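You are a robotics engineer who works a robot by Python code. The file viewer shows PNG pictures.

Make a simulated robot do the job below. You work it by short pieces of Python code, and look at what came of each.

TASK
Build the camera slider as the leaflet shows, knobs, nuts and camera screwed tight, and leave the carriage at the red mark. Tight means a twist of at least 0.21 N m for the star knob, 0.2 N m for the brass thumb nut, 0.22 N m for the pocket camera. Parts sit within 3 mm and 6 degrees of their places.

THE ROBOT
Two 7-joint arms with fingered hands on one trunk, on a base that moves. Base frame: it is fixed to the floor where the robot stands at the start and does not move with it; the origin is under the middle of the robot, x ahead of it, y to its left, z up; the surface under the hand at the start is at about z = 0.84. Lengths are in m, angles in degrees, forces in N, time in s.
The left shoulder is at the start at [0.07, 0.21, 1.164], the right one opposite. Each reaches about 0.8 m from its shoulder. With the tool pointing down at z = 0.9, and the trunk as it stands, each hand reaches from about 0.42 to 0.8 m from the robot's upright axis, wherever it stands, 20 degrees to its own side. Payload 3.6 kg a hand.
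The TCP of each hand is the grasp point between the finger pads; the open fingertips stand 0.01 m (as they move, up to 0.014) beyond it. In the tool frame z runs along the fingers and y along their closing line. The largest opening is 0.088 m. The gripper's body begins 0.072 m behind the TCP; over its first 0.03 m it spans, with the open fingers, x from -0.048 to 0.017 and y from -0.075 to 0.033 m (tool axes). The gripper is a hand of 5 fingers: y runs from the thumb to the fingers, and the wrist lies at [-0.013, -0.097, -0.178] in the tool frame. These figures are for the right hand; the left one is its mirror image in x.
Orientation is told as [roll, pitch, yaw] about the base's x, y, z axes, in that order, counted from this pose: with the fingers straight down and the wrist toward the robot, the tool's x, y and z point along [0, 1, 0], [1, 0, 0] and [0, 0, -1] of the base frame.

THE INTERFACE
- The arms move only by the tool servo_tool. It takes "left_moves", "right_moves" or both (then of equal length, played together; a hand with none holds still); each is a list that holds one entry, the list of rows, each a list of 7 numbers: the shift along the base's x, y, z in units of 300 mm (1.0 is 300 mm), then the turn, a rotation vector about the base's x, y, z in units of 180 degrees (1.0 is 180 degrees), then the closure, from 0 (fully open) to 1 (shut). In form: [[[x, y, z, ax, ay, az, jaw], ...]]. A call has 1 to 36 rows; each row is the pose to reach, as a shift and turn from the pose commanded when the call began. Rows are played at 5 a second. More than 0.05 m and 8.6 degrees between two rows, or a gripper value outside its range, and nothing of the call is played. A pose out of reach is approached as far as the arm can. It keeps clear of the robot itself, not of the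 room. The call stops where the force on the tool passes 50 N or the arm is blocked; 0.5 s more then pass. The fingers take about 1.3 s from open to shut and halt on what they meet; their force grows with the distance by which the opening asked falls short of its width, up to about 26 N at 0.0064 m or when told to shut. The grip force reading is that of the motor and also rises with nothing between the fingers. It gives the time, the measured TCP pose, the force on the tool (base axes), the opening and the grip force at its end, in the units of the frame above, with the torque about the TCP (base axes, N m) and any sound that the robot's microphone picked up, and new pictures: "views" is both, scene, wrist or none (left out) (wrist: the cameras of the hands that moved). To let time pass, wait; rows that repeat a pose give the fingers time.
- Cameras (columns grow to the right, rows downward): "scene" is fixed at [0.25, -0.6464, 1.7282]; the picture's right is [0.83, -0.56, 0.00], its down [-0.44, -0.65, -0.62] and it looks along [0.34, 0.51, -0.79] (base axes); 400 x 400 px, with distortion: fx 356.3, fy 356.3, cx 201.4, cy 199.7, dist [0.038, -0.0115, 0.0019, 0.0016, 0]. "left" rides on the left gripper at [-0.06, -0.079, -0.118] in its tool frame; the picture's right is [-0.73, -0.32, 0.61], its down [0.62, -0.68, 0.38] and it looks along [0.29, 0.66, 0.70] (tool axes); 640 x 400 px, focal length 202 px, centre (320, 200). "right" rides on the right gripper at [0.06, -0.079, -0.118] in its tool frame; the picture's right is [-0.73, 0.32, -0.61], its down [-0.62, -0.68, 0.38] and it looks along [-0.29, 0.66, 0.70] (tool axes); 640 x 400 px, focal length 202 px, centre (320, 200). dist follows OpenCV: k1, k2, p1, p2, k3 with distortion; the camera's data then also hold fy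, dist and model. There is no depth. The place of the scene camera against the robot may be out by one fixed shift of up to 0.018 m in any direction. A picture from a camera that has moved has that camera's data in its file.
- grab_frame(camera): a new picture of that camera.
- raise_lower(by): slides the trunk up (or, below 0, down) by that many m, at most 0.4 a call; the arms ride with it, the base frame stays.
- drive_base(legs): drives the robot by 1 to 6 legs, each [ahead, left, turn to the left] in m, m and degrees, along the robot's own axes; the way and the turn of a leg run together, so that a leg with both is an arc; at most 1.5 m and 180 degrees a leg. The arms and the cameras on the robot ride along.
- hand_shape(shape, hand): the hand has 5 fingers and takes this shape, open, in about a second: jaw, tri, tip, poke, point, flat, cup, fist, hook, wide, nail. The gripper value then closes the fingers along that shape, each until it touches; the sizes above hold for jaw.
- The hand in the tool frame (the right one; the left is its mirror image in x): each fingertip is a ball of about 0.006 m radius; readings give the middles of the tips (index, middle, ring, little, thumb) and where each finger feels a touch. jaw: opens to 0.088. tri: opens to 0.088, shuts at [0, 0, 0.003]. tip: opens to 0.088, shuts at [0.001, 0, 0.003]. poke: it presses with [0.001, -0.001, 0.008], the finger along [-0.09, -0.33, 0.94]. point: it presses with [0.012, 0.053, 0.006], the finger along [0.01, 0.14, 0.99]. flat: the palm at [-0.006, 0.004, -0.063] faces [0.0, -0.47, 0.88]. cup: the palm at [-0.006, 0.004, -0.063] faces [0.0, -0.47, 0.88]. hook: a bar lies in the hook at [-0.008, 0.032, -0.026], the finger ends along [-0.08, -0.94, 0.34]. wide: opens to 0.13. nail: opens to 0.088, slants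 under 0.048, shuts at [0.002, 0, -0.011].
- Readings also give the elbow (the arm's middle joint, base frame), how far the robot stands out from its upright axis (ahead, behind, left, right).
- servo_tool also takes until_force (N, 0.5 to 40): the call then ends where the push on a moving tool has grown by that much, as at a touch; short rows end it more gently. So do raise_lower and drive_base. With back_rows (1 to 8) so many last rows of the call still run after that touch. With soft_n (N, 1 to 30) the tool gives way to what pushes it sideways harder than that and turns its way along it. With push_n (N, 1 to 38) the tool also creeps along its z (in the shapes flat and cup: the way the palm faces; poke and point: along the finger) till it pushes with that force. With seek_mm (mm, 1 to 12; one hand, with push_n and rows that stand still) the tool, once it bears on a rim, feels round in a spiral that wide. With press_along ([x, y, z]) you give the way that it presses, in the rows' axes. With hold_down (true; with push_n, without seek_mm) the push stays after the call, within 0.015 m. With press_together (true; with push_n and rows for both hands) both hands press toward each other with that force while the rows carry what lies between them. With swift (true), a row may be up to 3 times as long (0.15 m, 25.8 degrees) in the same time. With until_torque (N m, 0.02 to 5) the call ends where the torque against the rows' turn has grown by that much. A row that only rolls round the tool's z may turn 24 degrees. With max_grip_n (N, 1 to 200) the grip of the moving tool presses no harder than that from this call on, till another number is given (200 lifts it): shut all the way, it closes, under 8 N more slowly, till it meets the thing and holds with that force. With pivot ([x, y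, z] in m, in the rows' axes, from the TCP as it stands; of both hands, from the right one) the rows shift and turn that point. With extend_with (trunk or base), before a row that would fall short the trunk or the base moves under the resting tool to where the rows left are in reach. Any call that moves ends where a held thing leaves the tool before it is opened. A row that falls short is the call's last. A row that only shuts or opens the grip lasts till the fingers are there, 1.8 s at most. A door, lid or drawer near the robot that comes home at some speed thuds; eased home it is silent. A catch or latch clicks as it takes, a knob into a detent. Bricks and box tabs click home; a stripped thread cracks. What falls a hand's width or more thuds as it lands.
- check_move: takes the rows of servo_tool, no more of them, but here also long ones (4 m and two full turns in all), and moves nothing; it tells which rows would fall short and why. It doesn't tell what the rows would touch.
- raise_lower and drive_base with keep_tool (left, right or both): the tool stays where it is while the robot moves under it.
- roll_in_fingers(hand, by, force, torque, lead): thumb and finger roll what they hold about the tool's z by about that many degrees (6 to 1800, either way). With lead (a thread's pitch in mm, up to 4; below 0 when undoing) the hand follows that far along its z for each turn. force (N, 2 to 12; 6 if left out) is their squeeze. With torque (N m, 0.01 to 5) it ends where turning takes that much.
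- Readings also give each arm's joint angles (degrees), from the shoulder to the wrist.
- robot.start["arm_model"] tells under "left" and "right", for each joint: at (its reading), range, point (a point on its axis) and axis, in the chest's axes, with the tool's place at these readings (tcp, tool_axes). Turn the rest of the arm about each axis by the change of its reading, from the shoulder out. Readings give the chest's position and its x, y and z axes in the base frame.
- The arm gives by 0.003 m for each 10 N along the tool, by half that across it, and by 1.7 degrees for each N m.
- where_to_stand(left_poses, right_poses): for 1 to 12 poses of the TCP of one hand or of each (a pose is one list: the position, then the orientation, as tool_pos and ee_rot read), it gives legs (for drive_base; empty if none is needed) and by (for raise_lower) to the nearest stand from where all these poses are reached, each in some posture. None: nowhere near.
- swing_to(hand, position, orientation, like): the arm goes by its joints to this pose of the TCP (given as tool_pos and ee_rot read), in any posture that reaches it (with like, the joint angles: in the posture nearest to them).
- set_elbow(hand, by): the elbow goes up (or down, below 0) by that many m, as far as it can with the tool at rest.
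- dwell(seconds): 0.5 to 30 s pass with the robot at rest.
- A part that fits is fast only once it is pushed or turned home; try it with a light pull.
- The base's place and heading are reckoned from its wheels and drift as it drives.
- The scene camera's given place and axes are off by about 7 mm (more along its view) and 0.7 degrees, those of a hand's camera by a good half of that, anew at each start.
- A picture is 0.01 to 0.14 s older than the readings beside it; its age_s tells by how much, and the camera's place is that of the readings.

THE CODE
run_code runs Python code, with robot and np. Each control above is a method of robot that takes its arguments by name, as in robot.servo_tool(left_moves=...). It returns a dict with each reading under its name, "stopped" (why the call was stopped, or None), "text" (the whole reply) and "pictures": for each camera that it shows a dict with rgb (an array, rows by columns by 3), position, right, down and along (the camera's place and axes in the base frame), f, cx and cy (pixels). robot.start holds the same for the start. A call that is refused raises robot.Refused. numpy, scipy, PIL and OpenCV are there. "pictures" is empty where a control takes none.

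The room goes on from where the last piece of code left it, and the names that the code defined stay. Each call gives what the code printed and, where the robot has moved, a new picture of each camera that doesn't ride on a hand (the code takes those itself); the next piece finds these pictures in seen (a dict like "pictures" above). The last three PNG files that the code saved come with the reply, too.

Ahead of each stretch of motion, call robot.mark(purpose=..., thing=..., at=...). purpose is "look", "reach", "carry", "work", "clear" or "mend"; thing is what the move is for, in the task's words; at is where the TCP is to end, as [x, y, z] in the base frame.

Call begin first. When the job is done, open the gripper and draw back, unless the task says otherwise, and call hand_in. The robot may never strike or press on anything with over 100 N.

Request:
begin()

```text
The code runs in /workdir/runs/start0.
t: 0.0
left_tool_pos: [0.5896, 0.0771, 1.1199]
left_ee_rot: [0.1, 0.1, 0.0]
left_ft_force: [-0.1, -0.1, -0.2]
left_ft_torque: [-0.01, -0.02, 0.02]
left_grip_width: 0.0876
left_finger_force: 0.0
left_shape: jaw
left_fingertips: [[-0.0051, 0.049, 0.0024], [0.0088, 0.0504, 0.0025], [0.0229, 0.0509, 0.0002], [0.0359, 0.0483, -0.0166], [-0.0002, -0.0501, 0.001]]
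left_joint angles: [118.8, 28.1, -105.3, 92.1, 81.5, -71.2, 66.4]
left_elbow: [0.3217, 0.3304, 1.2912]
right_tool_pos: [0.5132, -0.242, 1.1199]
right_ee_rot: [0.1, 0.1, 0.0]
right_ft_force: [-0.2, -0.2, 0.5]
right_ft_torque: [0.01, 0.01, -0.02]
right_grip_width: 0.0878
right_finger_force: 0.1
right_shape: jaw
right_fingertips: [[0.0053, 0.0488, 0.0019], [-0.0089, 0.0494, 0.003], [-0.0233, 0.0501, 0.0001], [-0.0365, 0.0479, -0.0158], [0.0005, -0.0511, 0.0008]]
right_joint angles: [-22.2, 135.1, 29.0, 114.7, -83.1, 47.5, -124.7]
right_elbow: [0.1783, -0.4166, 1.3653]
trunk travel left (down, up): [-0.7, 0.24]
robot x, y, heading: [-0.0016, 0.0, -0.1]
stands out: [0.654, 0.267, 0.401, 0.496]
chest position: [0.0034, -0.0005, 1.1646]
chest axes: [[1.0, 0.0, -0.0028], [0.0, 1.0, 0.0005], [0.0028, -0.0005, 1.0]]
at 0 s; pictures: scene
```

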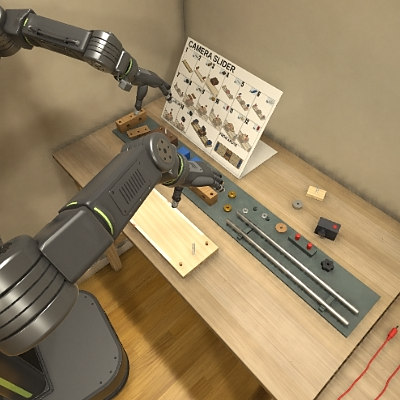

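```python
from PIL import Image
import cv2, json
print(robot.start.keys())
print(robot.start['text'] if 'text' in robot.start else '')
print(robot.start['arm_model'])
def save(p,name,s=1):
    im=Image.fromarray(p['rgb'])
    if s!=1: im=im.resize((int(im.width*s),int(im.height*s)),Image.LANCZOS)
    im.save(name)
P={}
for c in ['scene','left','right']:
    r=robot.grab_frame(camera=c)
    p=r['pictures'][c]; P[c]=p
    print(c,{k:v for k,v in p.items() if k!='rgb'})
    save(p,c+'.png',3 if c=='scene' else 2)
```

```text
dict_keys(['stopped', 'text', 't', 'left_tool_pos', 'left_ee_rot', 'left_ft_force', 'left_ft_torque', 'left_grip_width', 'left_finger_force', 'left_shape', 'left_fingertips', 'left_joint angles', 'left_elbow', 'right_tool_pos', 'right_ee_rot', 'right_ft_force', 'right_ft_torque', 'right_grip_width', 'right_finger_force', 'right_shape', 'right_fingertips', 'right_joint angles', 'right_elbow', 'trunk travel left (down, up)', 'robot x, y, heading', 'stands out', 'chest position', 'chest axes', 'pictures', 'arm_model'])
t: 0.0
left_tool_pos: [0.5896, 0.0771, 1.1199]
left_ee_rot: [0.1, 0.1, 0.0]
left_ft_force: [-0.1, -0.1, -0.2]
left_ft_torque: [-0.01, -0.02, 0.02]
left_grip_width: 0.0876
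left_finger_force: 0.0
left_shape: jaw
left_fingertips: [[-0.0051, 0.049, 0.0024], [0.0088, 0.0504, 0.0025], [0.0229, 0.0509, 0.0002], [0.0359, 0.0483, -0.0166], [-0.0002, -0.0501, 0.001]]
left_joint angles: [118.8, 28.1, -105.3, 92.1, 81.5, -71.2, 66.4]
left_elbow: [0.3217, 0.3304, 1.2912]
right_tool_pos: [0.5132, -0.242, 1.1199]
right_ee_rot: [0.1, 0.1, 0.0]
right_ft_force: [-0.2, -0.2, 0.5]
right_ft_torque: [0.01, 0.01, -0.02]
right_grip_width: 0.0878
right_finger_force: 0.1
right_shape: jaw
right_fingertips: [[0.0053, 0.0488, 0.0019], [-0.0089, 0.0494, 0.003], [-0.0233, 0.0501, 0.0001], [-0.0365, 0.0479, -0.0158], [0.0005, -0.0511, 0.0008]]
right_joint angles: [-22.2, 135.1, 29.0, 114.7, -83.1, 47.5, -124.7]
right_elbow: [0.1783, -0.4166, 1.3653]
trunk travel left (down, up): [-0.7, 0.24]
robot x, y, heading: [-0.0016, 0.0, -0.1]
stands out: [0.654, 0.267, 0.401, 0.496]
chest position: [0.0034, -0.0005, 1.1646]
chest axes: [[1.0, 0.0, -0.0028], [0.0, 1.0, 0.0005], [0.0028, -0.0005, 1.0]]
{'left': {'at': [118.77, 28.14, -105.32, 92.15, 81.49, -71.2, 66.42], 'range': [[-66.0, 170.0], [-23.0, 147.0], [-147.0, 147.0], [2.0, 144.0], [-164.0, 164.0], [-81.0, 81.0], [-172.0, 172.0]], 'point': [[0.0667, 0.143, 0.0003], [0.0667, 0.2109, 0.0002], [0.1377, 0.2544, 0.0395], [0.3187, 0.3309, 0.1307], [0.388, 0.2629, 0.1406], [0.4864, 0.0911, 0.1353], [0.5197, 0.0911, 0.0916]], 'axis': [[0.0, -1.0, 0.0005], [-0.4839, 0.0005, 0.8751], [-0.7717, -0.4718, -0.4264], [0.3576, 0.2325, -0.9045], [-0.4967, 0.8675, 0.0267], [-0.7293, -0.4004, -0.5548], [-0.6056, 0.0004, 0.7958]], 'slides': [False, False, False, False, False, False, False], 'tcp': [0.5841, 0.0784, -0.042], 'tool_axes': [[-0.0001, 1.0, -0.0006], [1.0, 0.0001, 0.0047], [0.0047, -0.0006, -1.0]]}, 'right': {'at': [-22.21, 135.07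, 29.03, 114.71, -83.15, 47.49, -124.66], 'range': [[-66.0, 170.0], [-23.0, 147.0], [-147.0, 147.0], [2.0, 144.0], [-164.0, 164.0], [-81.0, 81.0], [-172.0, 172.0]], 'point': [[0.0667, -0.1417, 0.0004], [0.0667, -0.2097, 0.0005], [0.0911, -0.2746, 0.0609], [0.1756, -0.4162, 0.2015], [0.2632, -0.3741, 0.1923], [0.4101, -0.2539, 0.136], [0.4434, -0.2539, 0.0922]], 'axis': [[0.0, -1.0, 0.0005], [-0.9269, 0.0002, 0.3754], [0.2658, -0.7059, 0.6565], [-0.2179, 0.6194, 0.7542], [0.742, 0.6071, -0.2842], [-0.6554, 0.5681, -0.4977], [0.6051, 0.0007, -0.7961]], 'slides': [False, False, False, False, False, False, False], 'tcp': [0.5077, -0.2412, -0.0414], 'tool_axes': [[-0.001, 1.0, 0.0001], [1.0, 0.001, 0.0041], [0.0041, 0.0001, -1.0]]}}
scene {'position': array([ 0.25  , -0.6464,  1.7282]), 'right': array([ 0.8302, -0.5574,  0.    ]), 'down': array([-0.4379, -0.6522, -0.6187]), 'along': array([ 0.3449,  0.5137, -0.7856]), 'f': 356.3, 'cx': 201.4, 'cy': 199.7, 'fy': 356.3, 'dist': array([ 0.038 , -0.0115,  0.0019,  0.0016,  0.    ]), 'model': 'radial', 'age_s': 0.045}
left {'position': array([0.5124, 0.0184, 1.2358]), 'right': array([-0.3248, -0.7252, -0.6071]), 'down': array([-0.6812,  0.6247, -0.3818]), 'along': array([ 0.6561,  0.2896, -0.6969]), 'f': 201.9, 'cx': 320.0, 'cy': 200.0, 'age_s': 0.055}
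right {'position': array([ 0.4342, -0.1828,  1.2365]), 'right': array([ 0.3244, -0.7264,  0.606 ]), 'down': array([-0.6804, -0.6243, -0.384 ]), 'along': array([ 0.6571, -0.2877, -0.6967]), 'f': 201.9, 'cx': 320.0, 'cy': 200.0, 'age_s': 0.044}
at 0 s; pictures: scene.png, left.png, right.png
```

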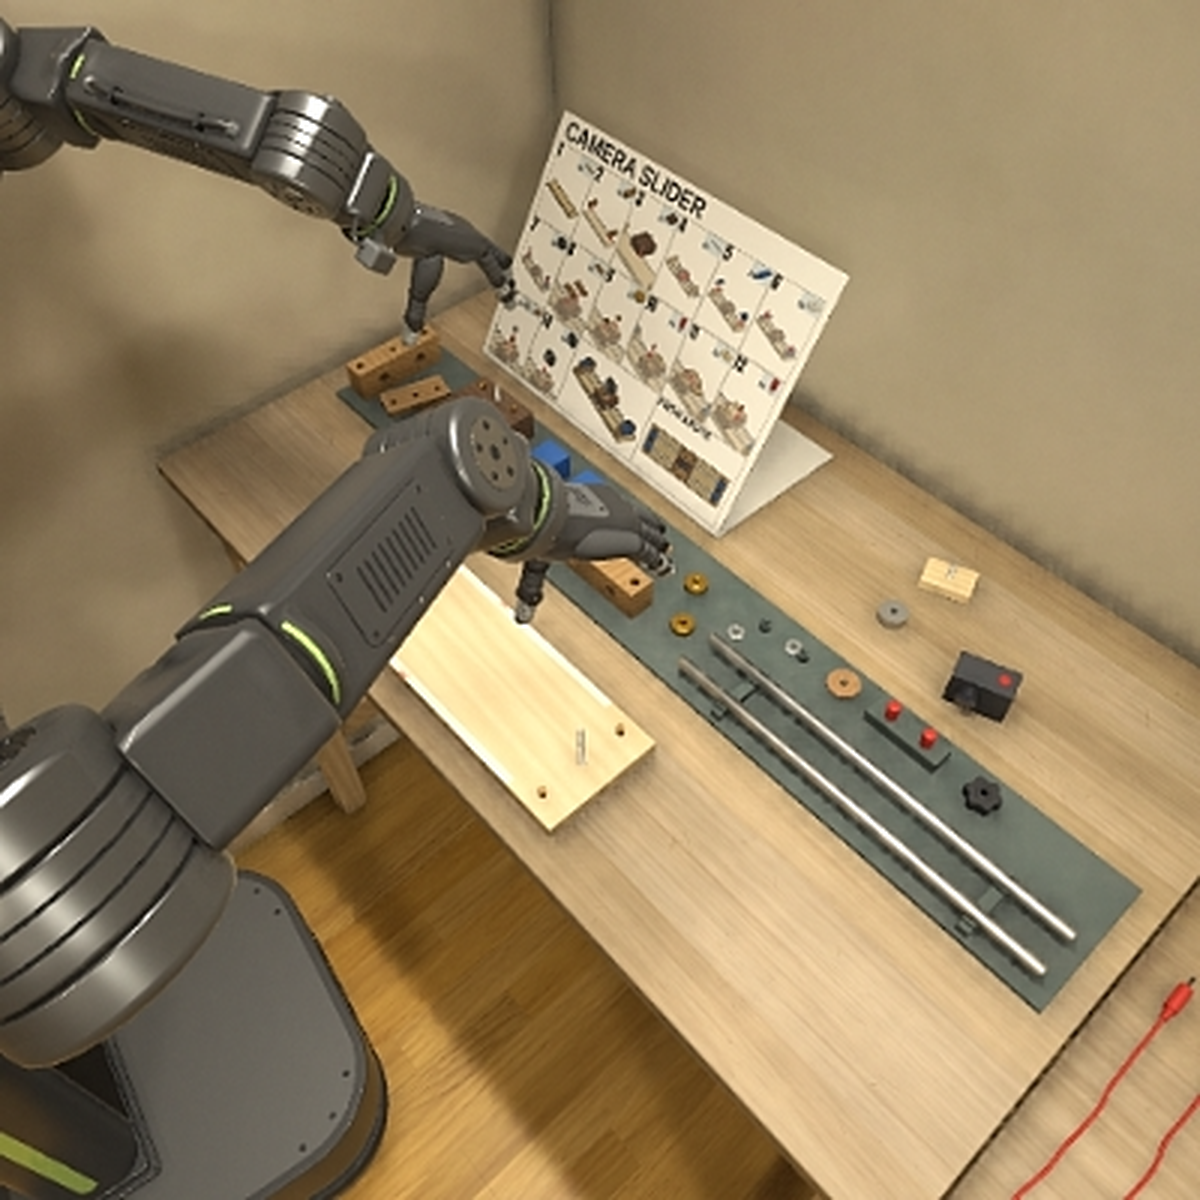

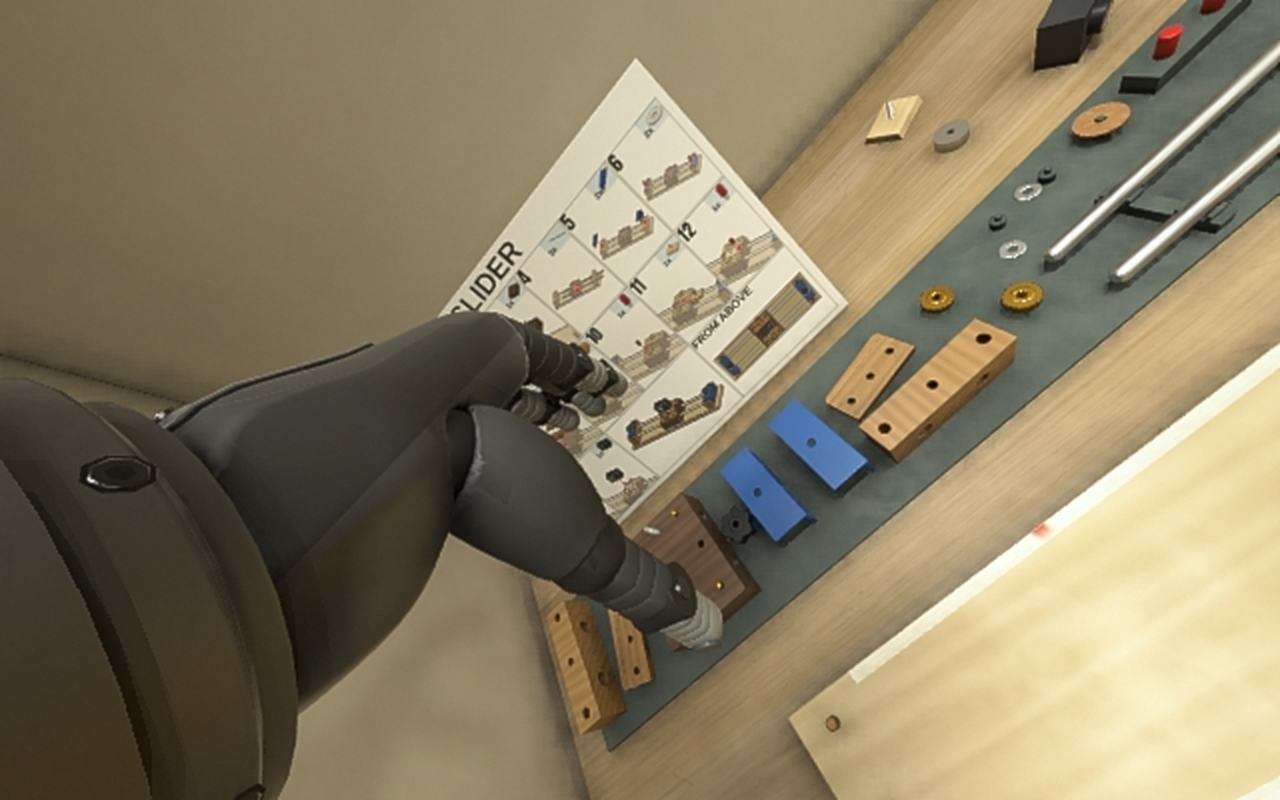

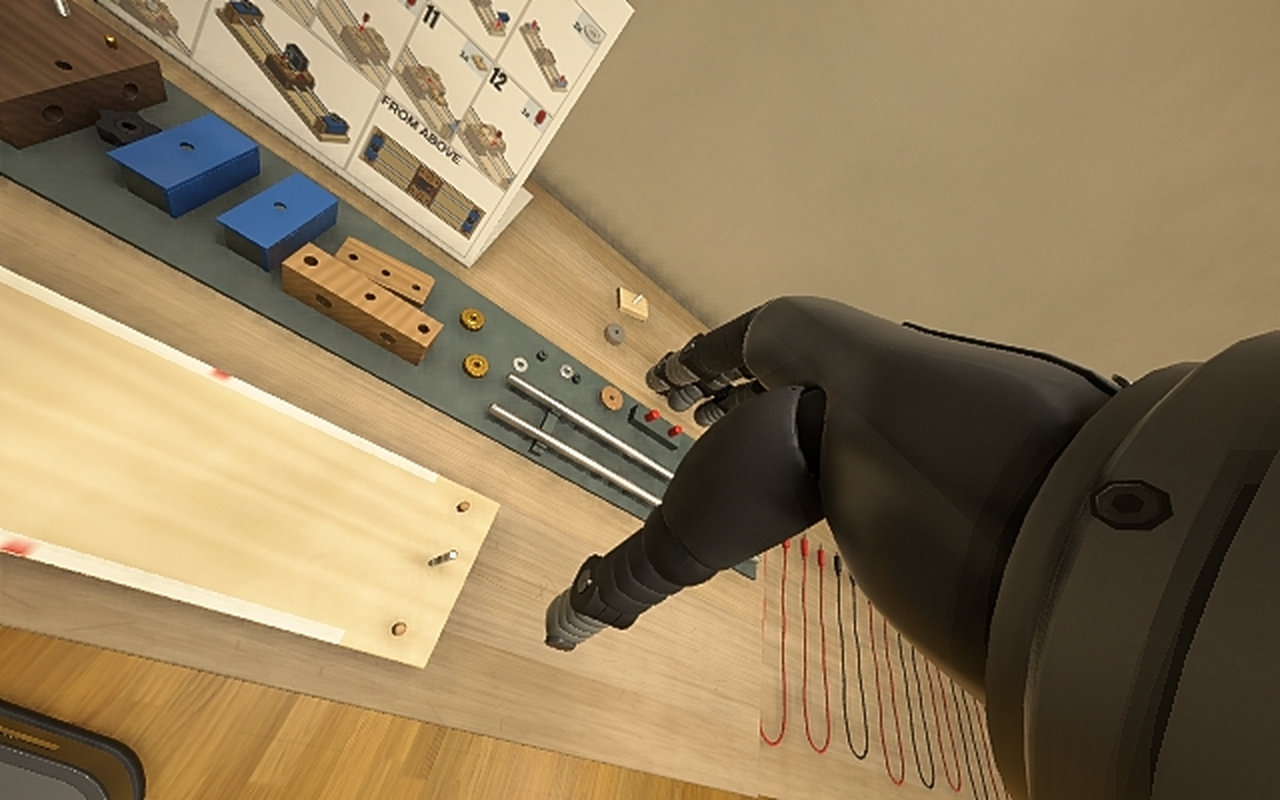

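```python
from scipy.spatial.transform import Rotation as Rot
def ray(p,u,v):
    x=(u-p['cx'])/p['f']; y=(v-p['cy'])/p.get('fy',p['f'])
    if 'dist' in p and p['dist'] is not None:
        q=cv2.undistortPoints(np.array([[[x,y]]],float),np.eye(3),np.array(p['dist']))[0,0]; x,y=q
    d=np.array(p['along'])+x*np.array(p['right'])+y*np.array(p['down'])
    return np.array(p['position']),d/np.linalg.norm(d)
def onz(p,u,v,z):
    o,d=ray(p,u,v); return o+d*(z-o[2])/d[2]
def proj(p,X):
    X=np.asarray(X,float); d=X-np.array(p['position'])
    zz=d@np.array(p['along']); x=d@np.array(p['right'])/zz; y=d@np.array(p['down'])/zz
    if 'dist' in p and p['dist'] is not None:
        k1,k2,p1,p2,k3=p['dist']; r2=x*x+y*y; c=1+k1*r2+k2*r2*r2+k3*r2**3
        x,y=x*c+2*p1*x*y+p2*(r2+2*x*x), y*c+p1*(r2+2*y*y)+2*p2*x*y
    u=p['cx']+p['f']*x; v=p['cy']+p.get('fy',p['f'])*y
    u=np.where(zz>0,u,-1e4); v=np.where(zz>0,v,-1e4)
    return np.stack([u,v],-1)
def tri(obs):
    A=np.zeros((3,3)); b=np.zeros(3); rs=[]
    for p,u,v in obs:
        o,d=ray(p,u,v); M=np.eye(3)-np.outer(d,d); A+=M; b+=M@o; rs.append((o,M))
    X=np.linalg.solve(A,b)
    return X,[round(float(np.linalg.norm(M@(X-o))),4) for o,M in rs]
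def warp(p,O,U,V,w,h,res):
    # plane picture: pixel (i,j) -> O+U*i*res+V*j*res
    i,j=np.meshgrid(np.arange(int(w/res)),np.arange(int(h/res)))
    X=np.array(O)+i[...,None]*res*np.array(U)+j[...,None]*res*np.array(V)
    uv=proj(p,X).astype(np.float32)
    return cv2.remap(p['rgb'],uv[...,0],uv[...,1],cv2.INTER_CUBIC)
from PIL import ImageDraw
def top(p,z,x0,x1,y0,y1,res,grid=0.05,name=None):
    a=warp(p,[x1,y1,z],[0,-1,0],[-1,0,0],y1-y0,x1-x0,res)
    im=Image.fromarray(a); d=ImageDraw.Draw(im)
    if grid:
        for x in np.arange(np.ceil(x0/grid)*grid,x1,grid):
            j=(x1-x)/res; d.line([(0,j),(8,j)],fill=(255,0,0)); d.text((10,j-5),'%.3f'%x,fill=(255,0,0))
            for y in np.arange(np.ceil(y0/grid)*grid,y1,grid):
                i=(y1-y)/res; d.line([(i-2,j),(i+2,j)],fill=(255,0,255)); d.line([(i,j-2),(i,j+2)],fill=(255,0,255))
        for y in np.arange(np.ceil(y0/grid)*grid,y1,grid):
            i=(y1-y)/res; d.line([(i,0),(i,8)],fill=(255,0,0)); d.text((i-14,10),'%.3f'%y,fill=(255,0,0))
    if name: im.save(name)
    return im
S,L,R=P['scene'],P['left'],P['right']
print('TR',tri([(S,849/3,275/3),(L,636/2,59/2),(R,634/2,10/2)]))
print('BR',tri([(S,719/3,535/3),(L,848/2,303/2),(R,469/2,266/2)]))
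print('BL',onz(S,484/3,350/3,0.84))
print('dowel',tri([(S,619/3,730/3),(R,463/2,507/2)]))
print('nut',tri([(S,696/3,583/3),(L,937/2,298/2),(R,472/2,319/2)]))
print('nut',tri([(S,682/3,624/3),(L,1021/2,296/2),(R,476/2,365/2)]))
print('cork',tri([(S,843/3,683/3),(L,1101/2,120/2),(R,611/2,397/2)]))
top(S,0.84,0.25,1.05,-0.8,0.7,0.001,0.1,'a.png')
top(L,0.84,0.25,1.05,-0.8,0.7,0.001,0.1,'b.png')
top(R,0.84,0.25,1.05,-0.8,0.7,0.001,0.1,'c.png')
```

```text
TR (array([ 0.92619262, -0.05738724,  1.11429958]), [0.0069, 0.0024, 0.0046])
BR (array([ 0.78005107, -0.07720446,  0.85911493]), [0.0041, 0.0004, 0.004])
BL [0.73949819 0.36188057 0.84      ]
dowel (array([ 0.54655221, -0.22775223,  0.88210525]), [0.0009, 0.0009])
nut (array([ 0.71637175, -0.12203269,  0.86897321]), [0.0021, 0.0022, 0.0039])
nut (array([ 0.67432949, -0.15595428,  0.86821395]), [0.0016, 0.0026, 0.0035])
cork (array([ 0.75857381, -0.29838895,  0.86774479]), [0.0025, 0.0014, 0.0037])
at 0 s; pictures: a.png, b.png, c.png
```

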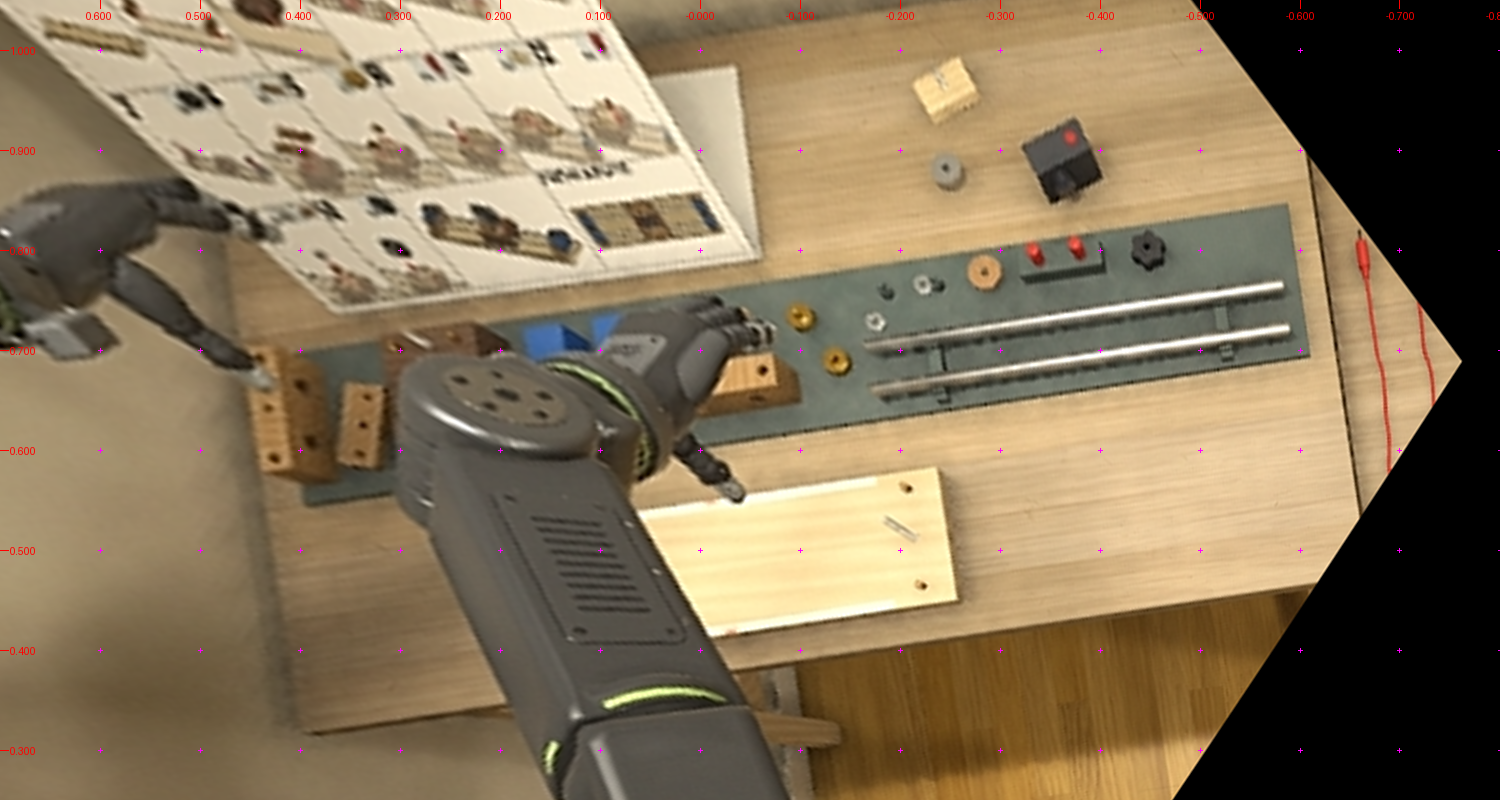

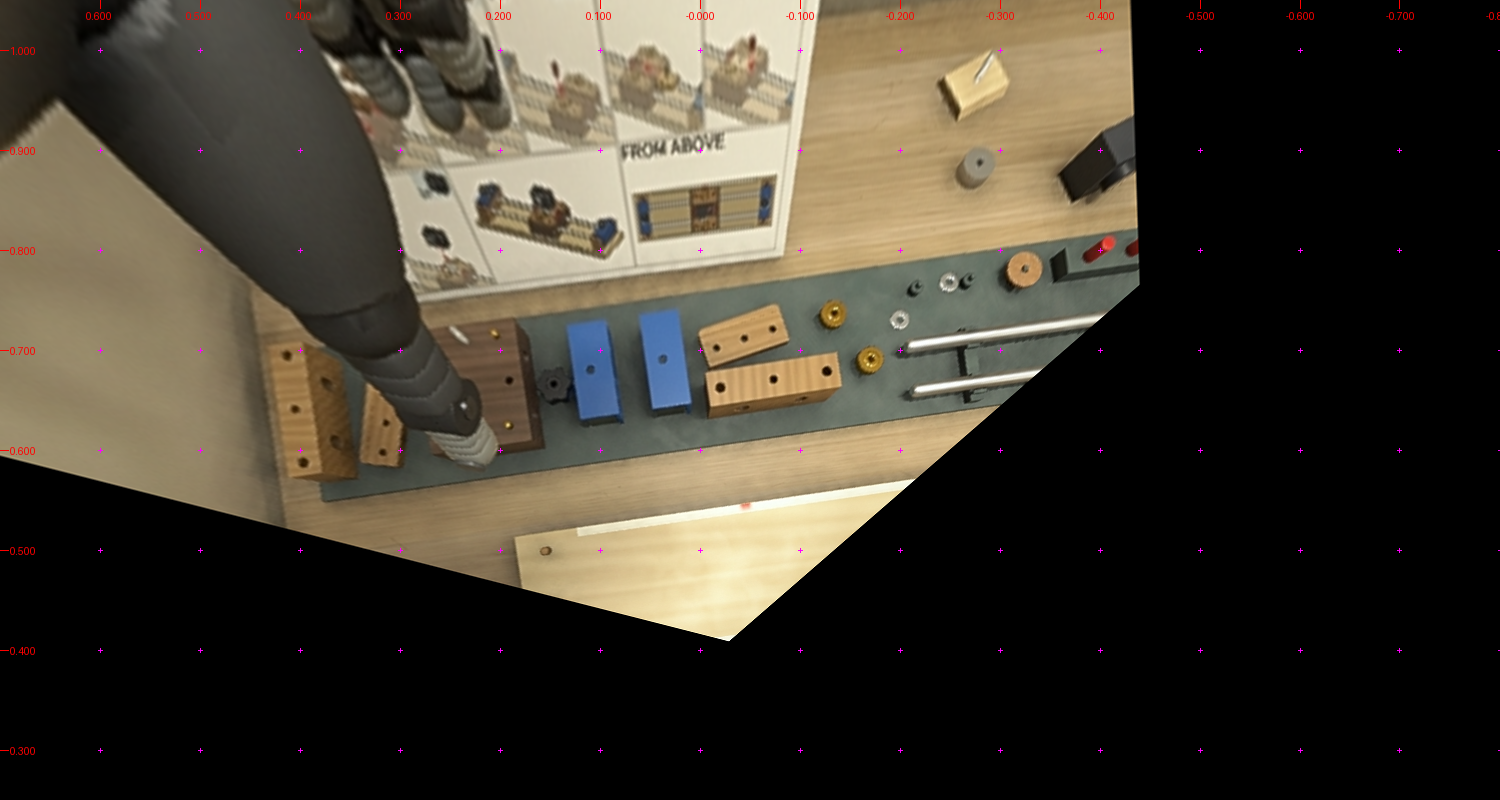

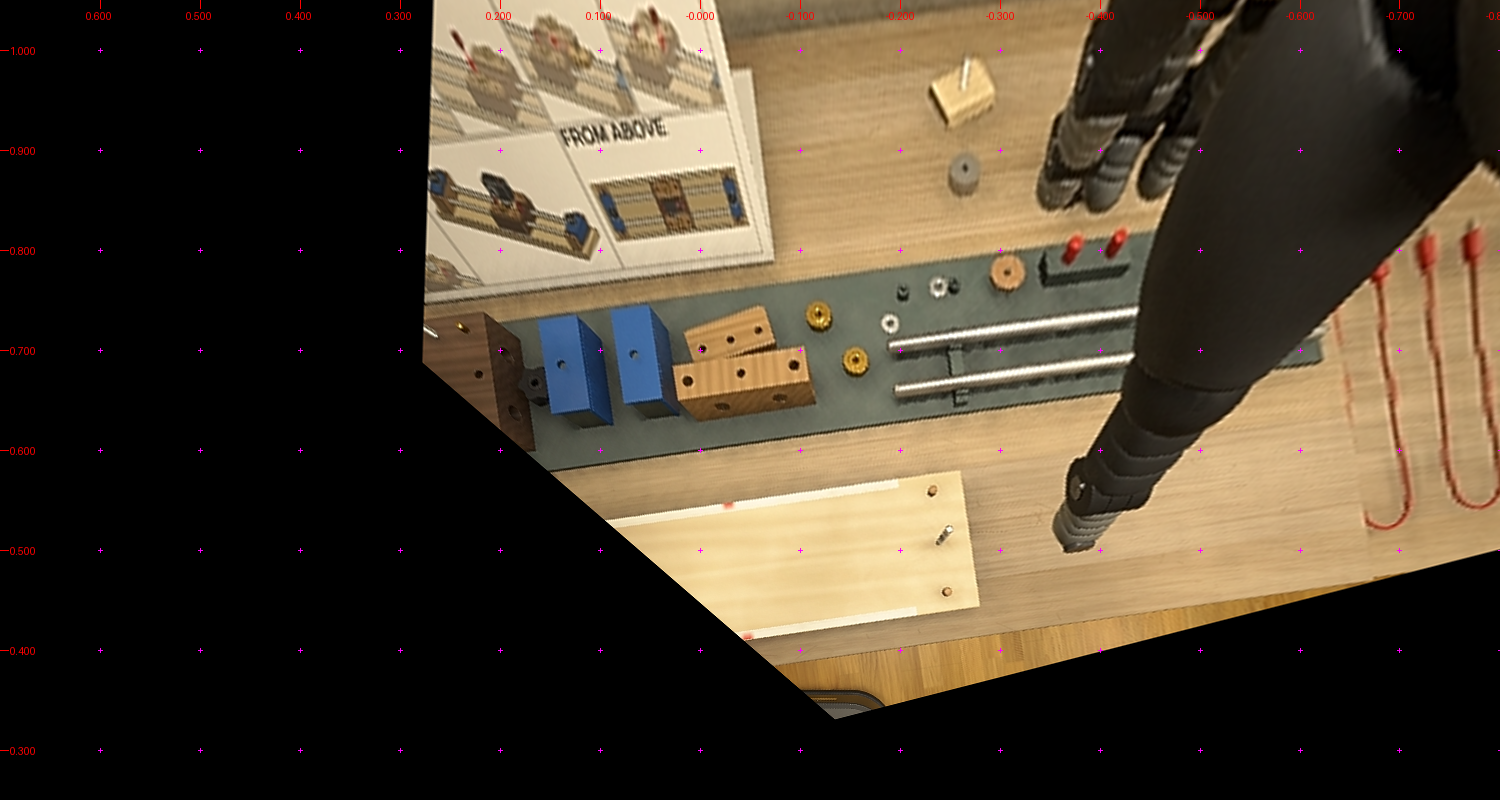

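```python
TR=np.array([0.926,-0.057,1.114]);BR=np.array([0.780,-0.077,0.859])
V=BR-TR; H=np.linalg.norm(V); V/=H
a=np.radians(8.3); U=np.array([np.sin(a),-np.cos(a),0]); U-=V*(U@V); U/=np.linalg.norm(U)
N=np.cross(V,U); print(H,U,V,N)
O=TR-U*0.45-V*0.01
for n,p in zip('abc',[S,L,R]):
    Image.fromarray(warp(p,O,U,V,0.47,0.32,0.0004)).save(n+'.png')
```

```text
0.2945182507078298 [ 0.14219386 -0.98983161 -0.0037791 ] [-0.4957248  -0.06790751 -0.86582071] [-0.85676008 -0.12498778  0.50034011]
at 0 s; pictures: a.png, b.png, c.png
```

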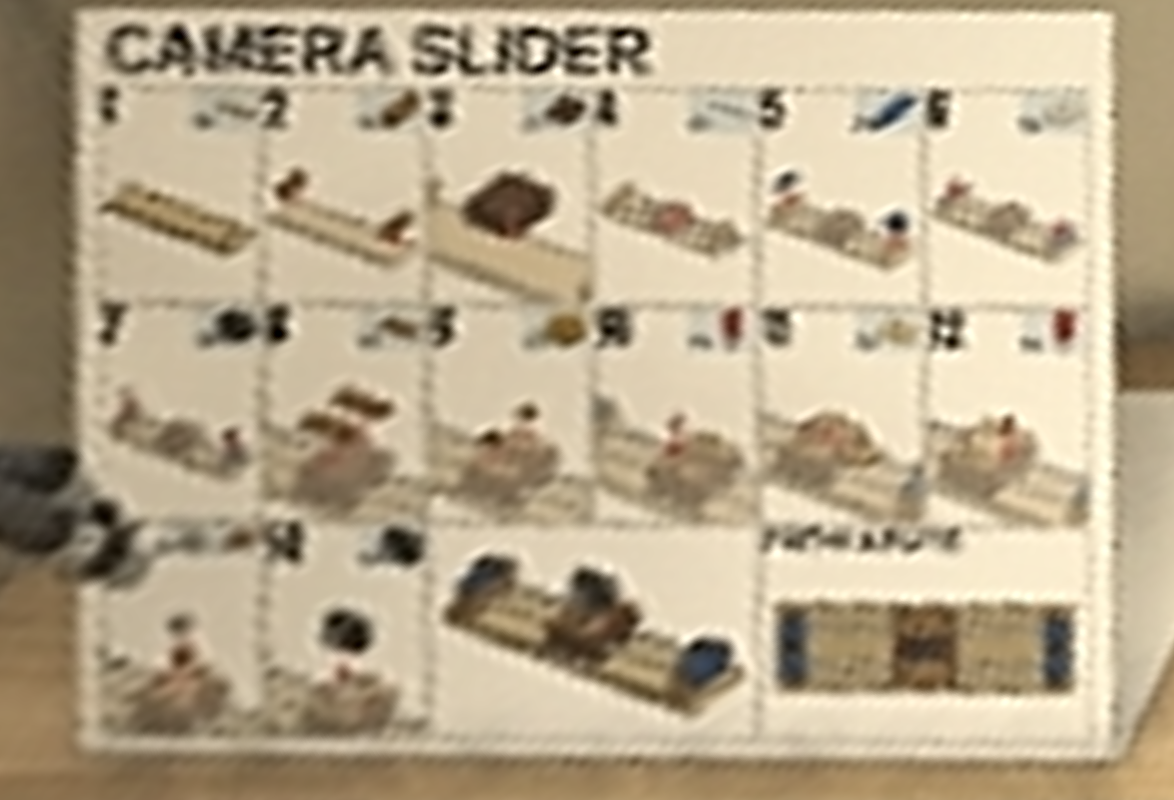

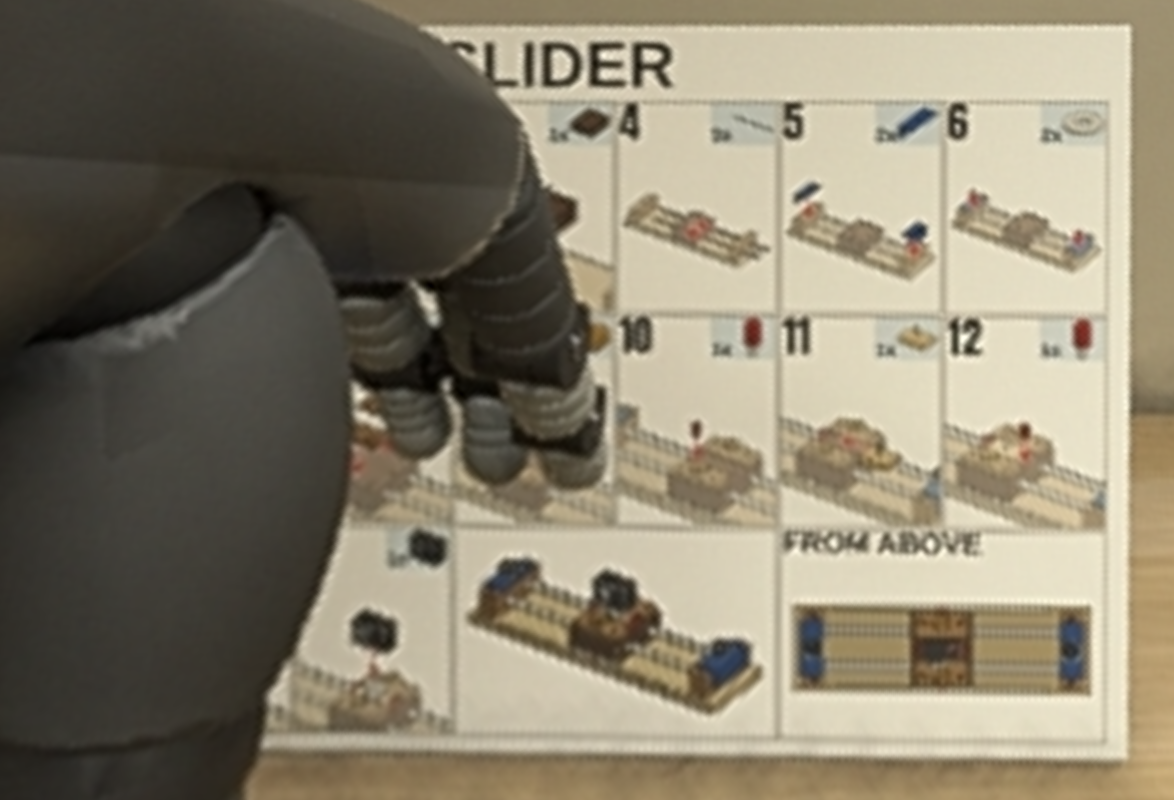

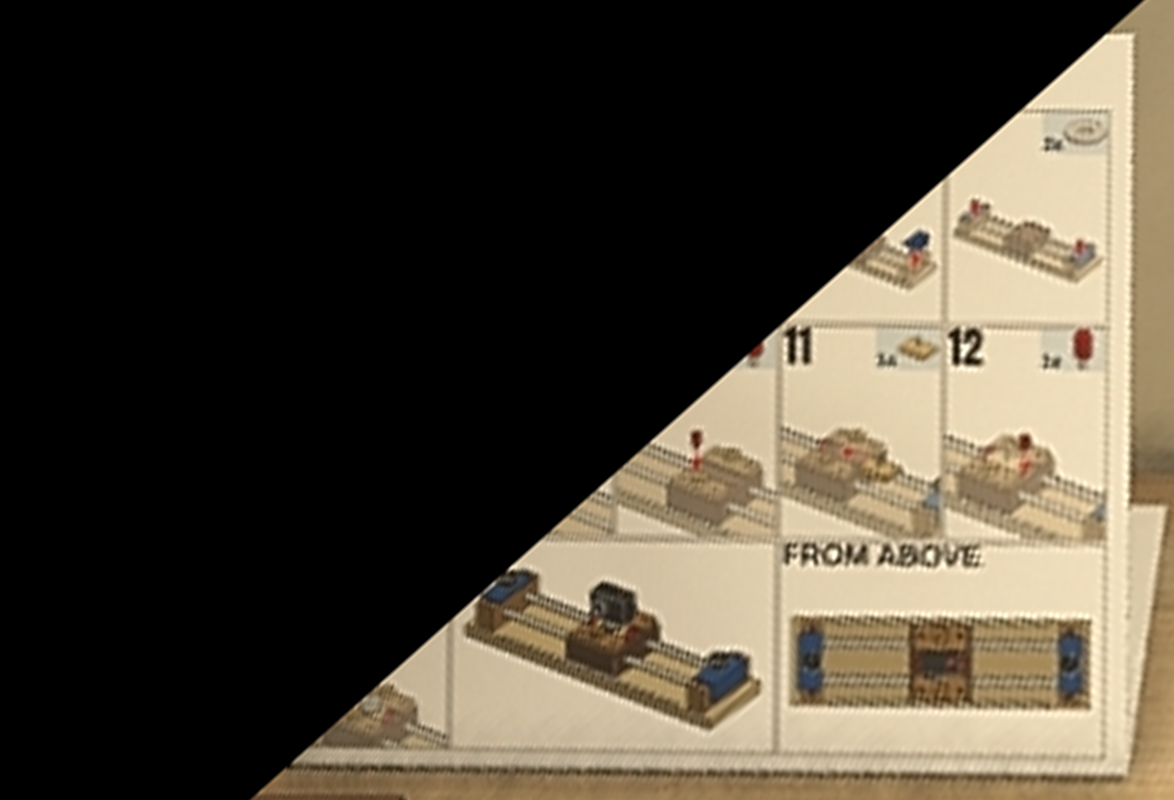

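```python
import time, pickle
R0=np.array([[0,1,0],[1,0,0],[0,0,-1.]]).T
def RM(r=0,p=0,y=0): return Rot.from_euler('xyz',[r,p,y],degrees=True).as_matrix()@R0
def RPY(M): return Rot.from_matrix(M@R0.T).as_euler('xyz',degrees=True)
ST=dict(robot.start)
def pose(h,s=None):
    s=s or ST
    return np.array(s[h+'_tool_pos'],float),RM(*s[h+'_ee_rot'])
CAM={}
for h in ['left','right']:
    p,M=pose(h); c=P[h]
    CAM[h]=(M.T@(c['position']-p), M.T@np.array([c['right'],c['down'],c['along']]).T)
    print(h,CAM[h])
def fakecam(h,p,M):
    t,C=CAM[h]; A=M@C
    return dict(position=p+M@t,right=A[:,0],down=A[:,1],along=A[:,2],f=201.9,cx=320.,cy=200.)
# hand mask of left camera
mask=np.zeros((400,640),np.uint8)
cv2.fillPoly(mask,[(np.array([[0,370],[170,400],[440,305],[530,315],[630,375],[620,430],[590,450],[630,530],[730,600],[725,660],[660,655],[450,545],[420,640],[310,720],[300,800],[0,800]])/2).astype(np.int32)],1)
LO=TR-U*0.42
def lp(a,b): return LO+U*a+V*b
def score(p,M,pts):
    c=fakecam('left',p,M); uv=proj(c,pts); e=0.002
    Ju=(proj(c,pts+U*e)-uv)/e; Jv=(proj(c,pts+V*e)-uv)/e
    sv=np.linalg.svd(np.stack([Ju,Jv],-1),compute_uv=False)
    ok=(uv[:,0]>2)&(uv[:,0]<637)&(uv[:,1]>2)&(uv[:,1]<397)
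    ui=np.clip(uv.astype(int),0,[639,399]); ok&=mask[ui[:,1],ui[:,0]]==0
    return ok*np.sqrt(sv[:,0]*sv[:,1])/1000
handpts=np.array([[x,y,z] for x in(-0.02,0.048) for y in(-0.057,0.062) for z in (-0.109,0.009)])
best={}
rng=np.random.default_rng(0)
for name,(a0,a1) in dict(right=(0.22,0.41),left=(0.02,0.21)).items():
    pts=np.array([lp(a,b) for a in np.linspace(a0,a1,6) for b in np.linspace(0.05,0.27,6)])
    res=[]
    for k in range(9000):
        p=np.array([rng.uniform(0.62,0.85),rng.uniform(0.0,0.42),rng.uniform(0.98,1.15)]); e=[rng.uniform(-25,25),rng.uniform(-45,0),rng.uniform(-10,45)]
        M=RM(*e); W=p+handpts@M.T
        if ((W-TR)@N).min()<0.025 or W[:,2].min()<0.95: continue
        s=score(p,M,pts); res.append((np.mean(np.minimum(s,1.6))-0.002*np.abs(e).sum(),(s>0).mean(),s.mean(),p.round(3),np.round(e)))
    res.sort(key=lambda r:-r[0])
    for r in res[:6]: print(name,r)
```

```text
left (array([-0.05849786, -0.07740217, -0.11586736]), array([[-0.72625947,  0.62403061,  0.28838524],
       [-0.32373992, -0.6805326 ,  0.65731532],
       [ 0.60639932,  0.38407806,  0.69625822]]))
right (array([ 0.05940317, -0.07920338, -0.11635844]), array([[-0.72534024, -0.62497133, -0.28891353],
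       [ 0.32334184, -0.67972876,  0.65831497],
       [-0.60783214,  0.38409674,  0.69504889]]))
right (np.float64(1.051917792786113), np.float64(1.0), np.float64(1.197351115368339), array([0.753, 0.131, 1.033]), array([-20., -17.,  33.]))
right (np.float64(1.038003950406523), np.float64(1.0), np.float64(1.1232430114071414), array([0.768, 0.098, 1.056]), array([ -1., -13.,  24.]))
right (np.float64(1.0276978005342012), np.float64(0.9722222222222222), np.float64(1.0877511456211033), array([0.786, 0.116, 1.079]), array([  1., -26.,   3.]))
right (np.float64(1.0182181836561561), np.float64(1.0), np.float64(1.1443262276633825), array([0.767, 0.139, 1.047]), array([-20., -16.,  27.]))
right (np.float64(1.0101714355957911), np.float64(0.8888888888888888), np.float64(1.14205970637652), array([0.763, 0.139, 0.997]), array([  3., -39.,   6.]))
right (np.float64(1.0086330960668426), np.float64(0.9722222222222222), np.float64(1.1719763758901363), array([0.753, 0.093, 1.029]), array([-10., -10.,  39.]))
left (np.float64(1.0188855346842463), np.float64(0.9166666666666666), np.float64(1.1229824964919375), array([0.742, 0.315, 1.082]), array([  6., -30.,  11.]))
left (np.float64(1.0165652265650107), np.float64(0.9722222222222222), np.float64(1.0812641332684498), array([0.737, 0.305, 1.056]), array([ 8., -6., 15.]))
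left (np.float64(1.0162678822224542), np.float64(0.9444444444444444), np.float64(1.1169882211785818), array([0.74 , 0.292, 1.059]), array([ 14., -24.,   7.]))
left (np.float64(1.0143472024981606), np.float64(0.8888888888888888), np.float64(1.3121323377763128), array([0.751, 0.289, 1.022]), array([ 11., -43.,  14.]))
left (np.float64(1.0117461435642552), np.float64(0.9444444444444444), np.float64(1.1776794127651458), array([0.718, 0.29 , 1.002]), array([-12., -12.,  37.]))
left (np.float64(1.010391405121609), np.float64(0.8611111111111112), np.float64(1.1828982295383892), array([0.756, 0.318, 1.051]), array([ 14., -38.,  -1.]))
at 0 s; pictures: none, as the robot has not moved
```

```python
from scipy.interpolate import PchipInterpolator, CubicSpline
JAW={'left':0.0,'right':0.0}
PICS=[]   # every hand picture with the tool pose
def upd(r):
    global ST
    ST=dict(ST); ST.update({k:v for k,v in r.items() if k!='pictures'})
    for c,p in r.get('pictures',{}).items():
        if c in('left','right'):
            p=dict(p); p['hand']=c; p['tp'],p['tM']=pose(c); p['id']=len(PICS); p['t']=ST['t']; PICS.append(p); P[c]=p
        else: P[c]=p
    return r
for h in ['left','right']:
    upd(dict(pictures={h:P[h]}))
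def show(h=None,r=None):
    for g in ([h] if h else ['left','right']):
        print(g,'t',ST['t'],'pos',ST[g+'_tool_pos'],'rot',ST[g+'_ee_rot'],'F',ST[g+'_ft_force'],'T',ST[g+'_ft_torque'],'w',ST[g+'_grip_width'],'ff',ST[g+'_finger_force'],'q',ST[g+'_joint angles'])
    if ST.get('stopped'): print('STOPPED:',ST['stopped'])
def path(h,wps,v=0.035,w=7.5,ease=True,n=None,start=None):
    """wps: list of (pos,M or None,jaw or None). Gives absolute (pos,M,jaw) rows on a rounded path."""
    p0,M0=start[:2] if start else pose(h); ps=[p0];Ms=[M0];js=[start[2] if start else JAW[h]]
    for wp in wps:
        wp=list(wp)+[None]*(3-len(wp))
        ps.append(ps[-1] if wp[0] is None else np.array(wp[0],float)); Ms.append(Ms[-1] if wp[1] is None else wp[1]); js.append(js[-1] if wp[2] is None else wp[2])
    T=[0]
    for i in range(1,len(ps)):
        ang=np.degrees(Rot.from_matrix(Ms[i]@Ms[i-1].T).magnitude())
        T.append(T[-1]+max(np.linalg.norm(ps[i]-ps[i-1])/v,ang/w,abs(js[i]-js[i-1])*4,0.3))
    rv=np.array([Rot.from_matrix(M@M0.T).as_rotvec() for M in Ms])
    Y=np.c_[np.array(ps),rv,js]
    if len(ps)>2:
        f=PchipInterpolator(T,Y)
    else:
        f=lambda t: Y[0]+np.outer(t/T[-1],Y[1]-Y[0])
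    nn=n or max(1,int(np.ceil(T[-1]+(1 if ease and T[-1]>1.5 else 0))))
    while True:
        s=np.arange(1,nn+1)/nn
        if ease and nn>2:
            ww=np.ones(nn); ww[0]=ww[-1]=0.5; s=np.cumsum(ww)/ww.sum()
        Z=f(np.clip(s*T[-1],0,T[-1])); A=np.vstack([Y[0],Z])
        dp=np.linalg.norm(np.diff(A[:,:3],axis=0),axis=1).max()
        rr=Rot.from_rotvec(A[:,3:6]); da=np.degrees((rr[1:]*rr[:-1].inv()).magnitude()).max()
        if (dp<0.047 and da<8.4) or n: break
        nn+=1
    return [(z[:3],Rot.from_rotvec(z[3:6]).as_matrix()@M0,float(np.clip(z[6],0,1))) for z in Z]
def rel(h,rows):
    p0,M0=pose(h)
    return [[[float(x) for x in np.r_[(p-p0)/0.3,Rot.from_matrix(M@M0.T).as_rotvec()/np.pi,j]] for p,M,j in rows]]
def chk(h,wps,**k):
    r=robot.check_move(**{h+'_moves':rel(h,path(h,wps,**k)[:36])}); return r['text']
def go(h,wps,v=0.035,w=7.5,hold=0,views='wrist',quiet=False,**k):
    rows=path(h,wps,v,w); rows+=[rows[-1]]*hold
    while rows:
        part,rows=rows[:36],rows[36:]
        r=upd(robot.servo_tool(**{h+'_moves':rel(h,part)},views=views,**k)); JAW[h]=part[-1][2]
        if r['stopped']: break
    if not quiet: show(h)
    return r
def go2(wl,wr,v=0.035,w=7.5,views='wrist',**k):
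    n=max(len(path('left',wl,v,w)),len(path('right',wr,v,w)))
    a=path('left',wl,v,w,n=n); b=path('right',wr,v,w,n=n)
    r=upd(robot.servo_tool(left_moves=rel('left',a),right_moves=rel('right',b),views=views,**k)); JAW['left']=a[-1][2]; JAW['right']=b[-1][2]
    show(); return r
def grab(c):
    upd(robot.grab_frame(camera=c)); return P[c]
pA=np.array([0.750,0.125,1.04]); MA=RM(-10,-18,26)
W=pA+handpts@MA.T; print(((W-TR)@N).min(),W[:,2].min())
print(chk('left',[(pA,MA,0)]))
```

```text
0.04243050327018806 1.006029397759606
every row is in reach
left fingertips at the last pose, as now bent (base frame): [[0.794, 0.142, 1.054], [0.79, 0.155, 1.051], [0.784, 0.167, 1.051], [0.771, 0.179, 1.063], [0.707, 0.105, 1.023]]
at 0 s; pictures: scene
```

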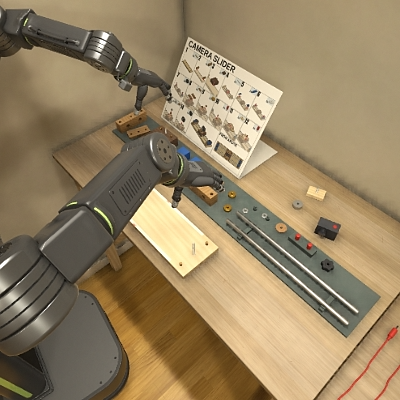

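```python
pA=np.array([0.762,0.127,1.04])
robot.mark(purpose='look',thing='leaflet',at=pA.tolist())
r=go('left',[(pA,MA,0)])
print(r['text'])
save(P['left'],'a.png',2)
Image.fromarray(warp(P['left'],O+U*0.15,U,V,0.32,0.32,0.00022)).save('b.png')
```

```text
left t 2.6 pos [0.7611, 0.1265, 1.0377] rot [-10.3, -18.0, 26.2] F [0.0, 0.1, 1.0] T [0.0, 0.01, 0.01] w 0.0877 ff 0.0 q [102.4, 15.5, -113.3, 59.5, 54.8, -55.8, 90.9]
t: 2.6
left_tool_pos: [0.7611, 0.1265, 1.0377]
left_ee_rot: [-10.3, -18.0, 26.2]
left_ft_force: [0.0, 0.1, 1.0]
left_ft_torque: [0.0, 0.01, 0.01]
left_grip_width: 0.0877
left_finger_force: 0.0
left_shape: jaw
left_fingertips: [[-0.0051, 0.049, 0.0024], [0.0088, 0.0504, 0.0025], [0.0229, 0.0509, 0.0002], [0.0359, 0.0483, -0.0166], [-0.0002, -0.0501, 0.001]]
left_joint angles: [102.4, 15.5, -113.3, 59.5, 54.8, -55.8, 90.9]
left_elbow: [0.3672, 0.2669, 1.2139]
right_tool_pos: [0.5136, -0.2422, 1.1201]
right_ee_rot: [0.1, 0.2, 0.0]
right_ft_force: [0.7, 0.5, 0.6]
right_ft_torque: [0.01, 0.03, 0.03]
right_grip_width: 0.0878
right_finger_force: 0.0
right_shape: jaw
right_fingertips: [[0.0053, 0.0488, 0.0019], [-0.0089, 0.0494, 0.003], [-0.0233, 0.0501, 0.0001], [-0.0365, 0.0479, -0.0158], [0.0005, -0.0511, 0.0008]]
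right_joint angles: [-22.2, 135.1, 29.1, 114.6, -82.8, 47.7, -124.9]
right_elbow: [0.1805, -0.416, 1.3644]
left joints allow a turn about the tool's z of: [40.0, -40.0]
trunk travel left (down, up): [-0.7, 0.24]
robot x, y, heading: [-0.0016, 0.0, -0.1]
stands out: [0.816, 0.267, 0.343, 0.496]
chest position: [0.0046, -0.0005, 1.1639]
chest axes: [[1.0, 0.0, -0.0032], [0.0, 1.0, 0.0006], [0.0032, -0.0006, 1.0]]
at 3 s; pictures: scene, a.png, b.png
```

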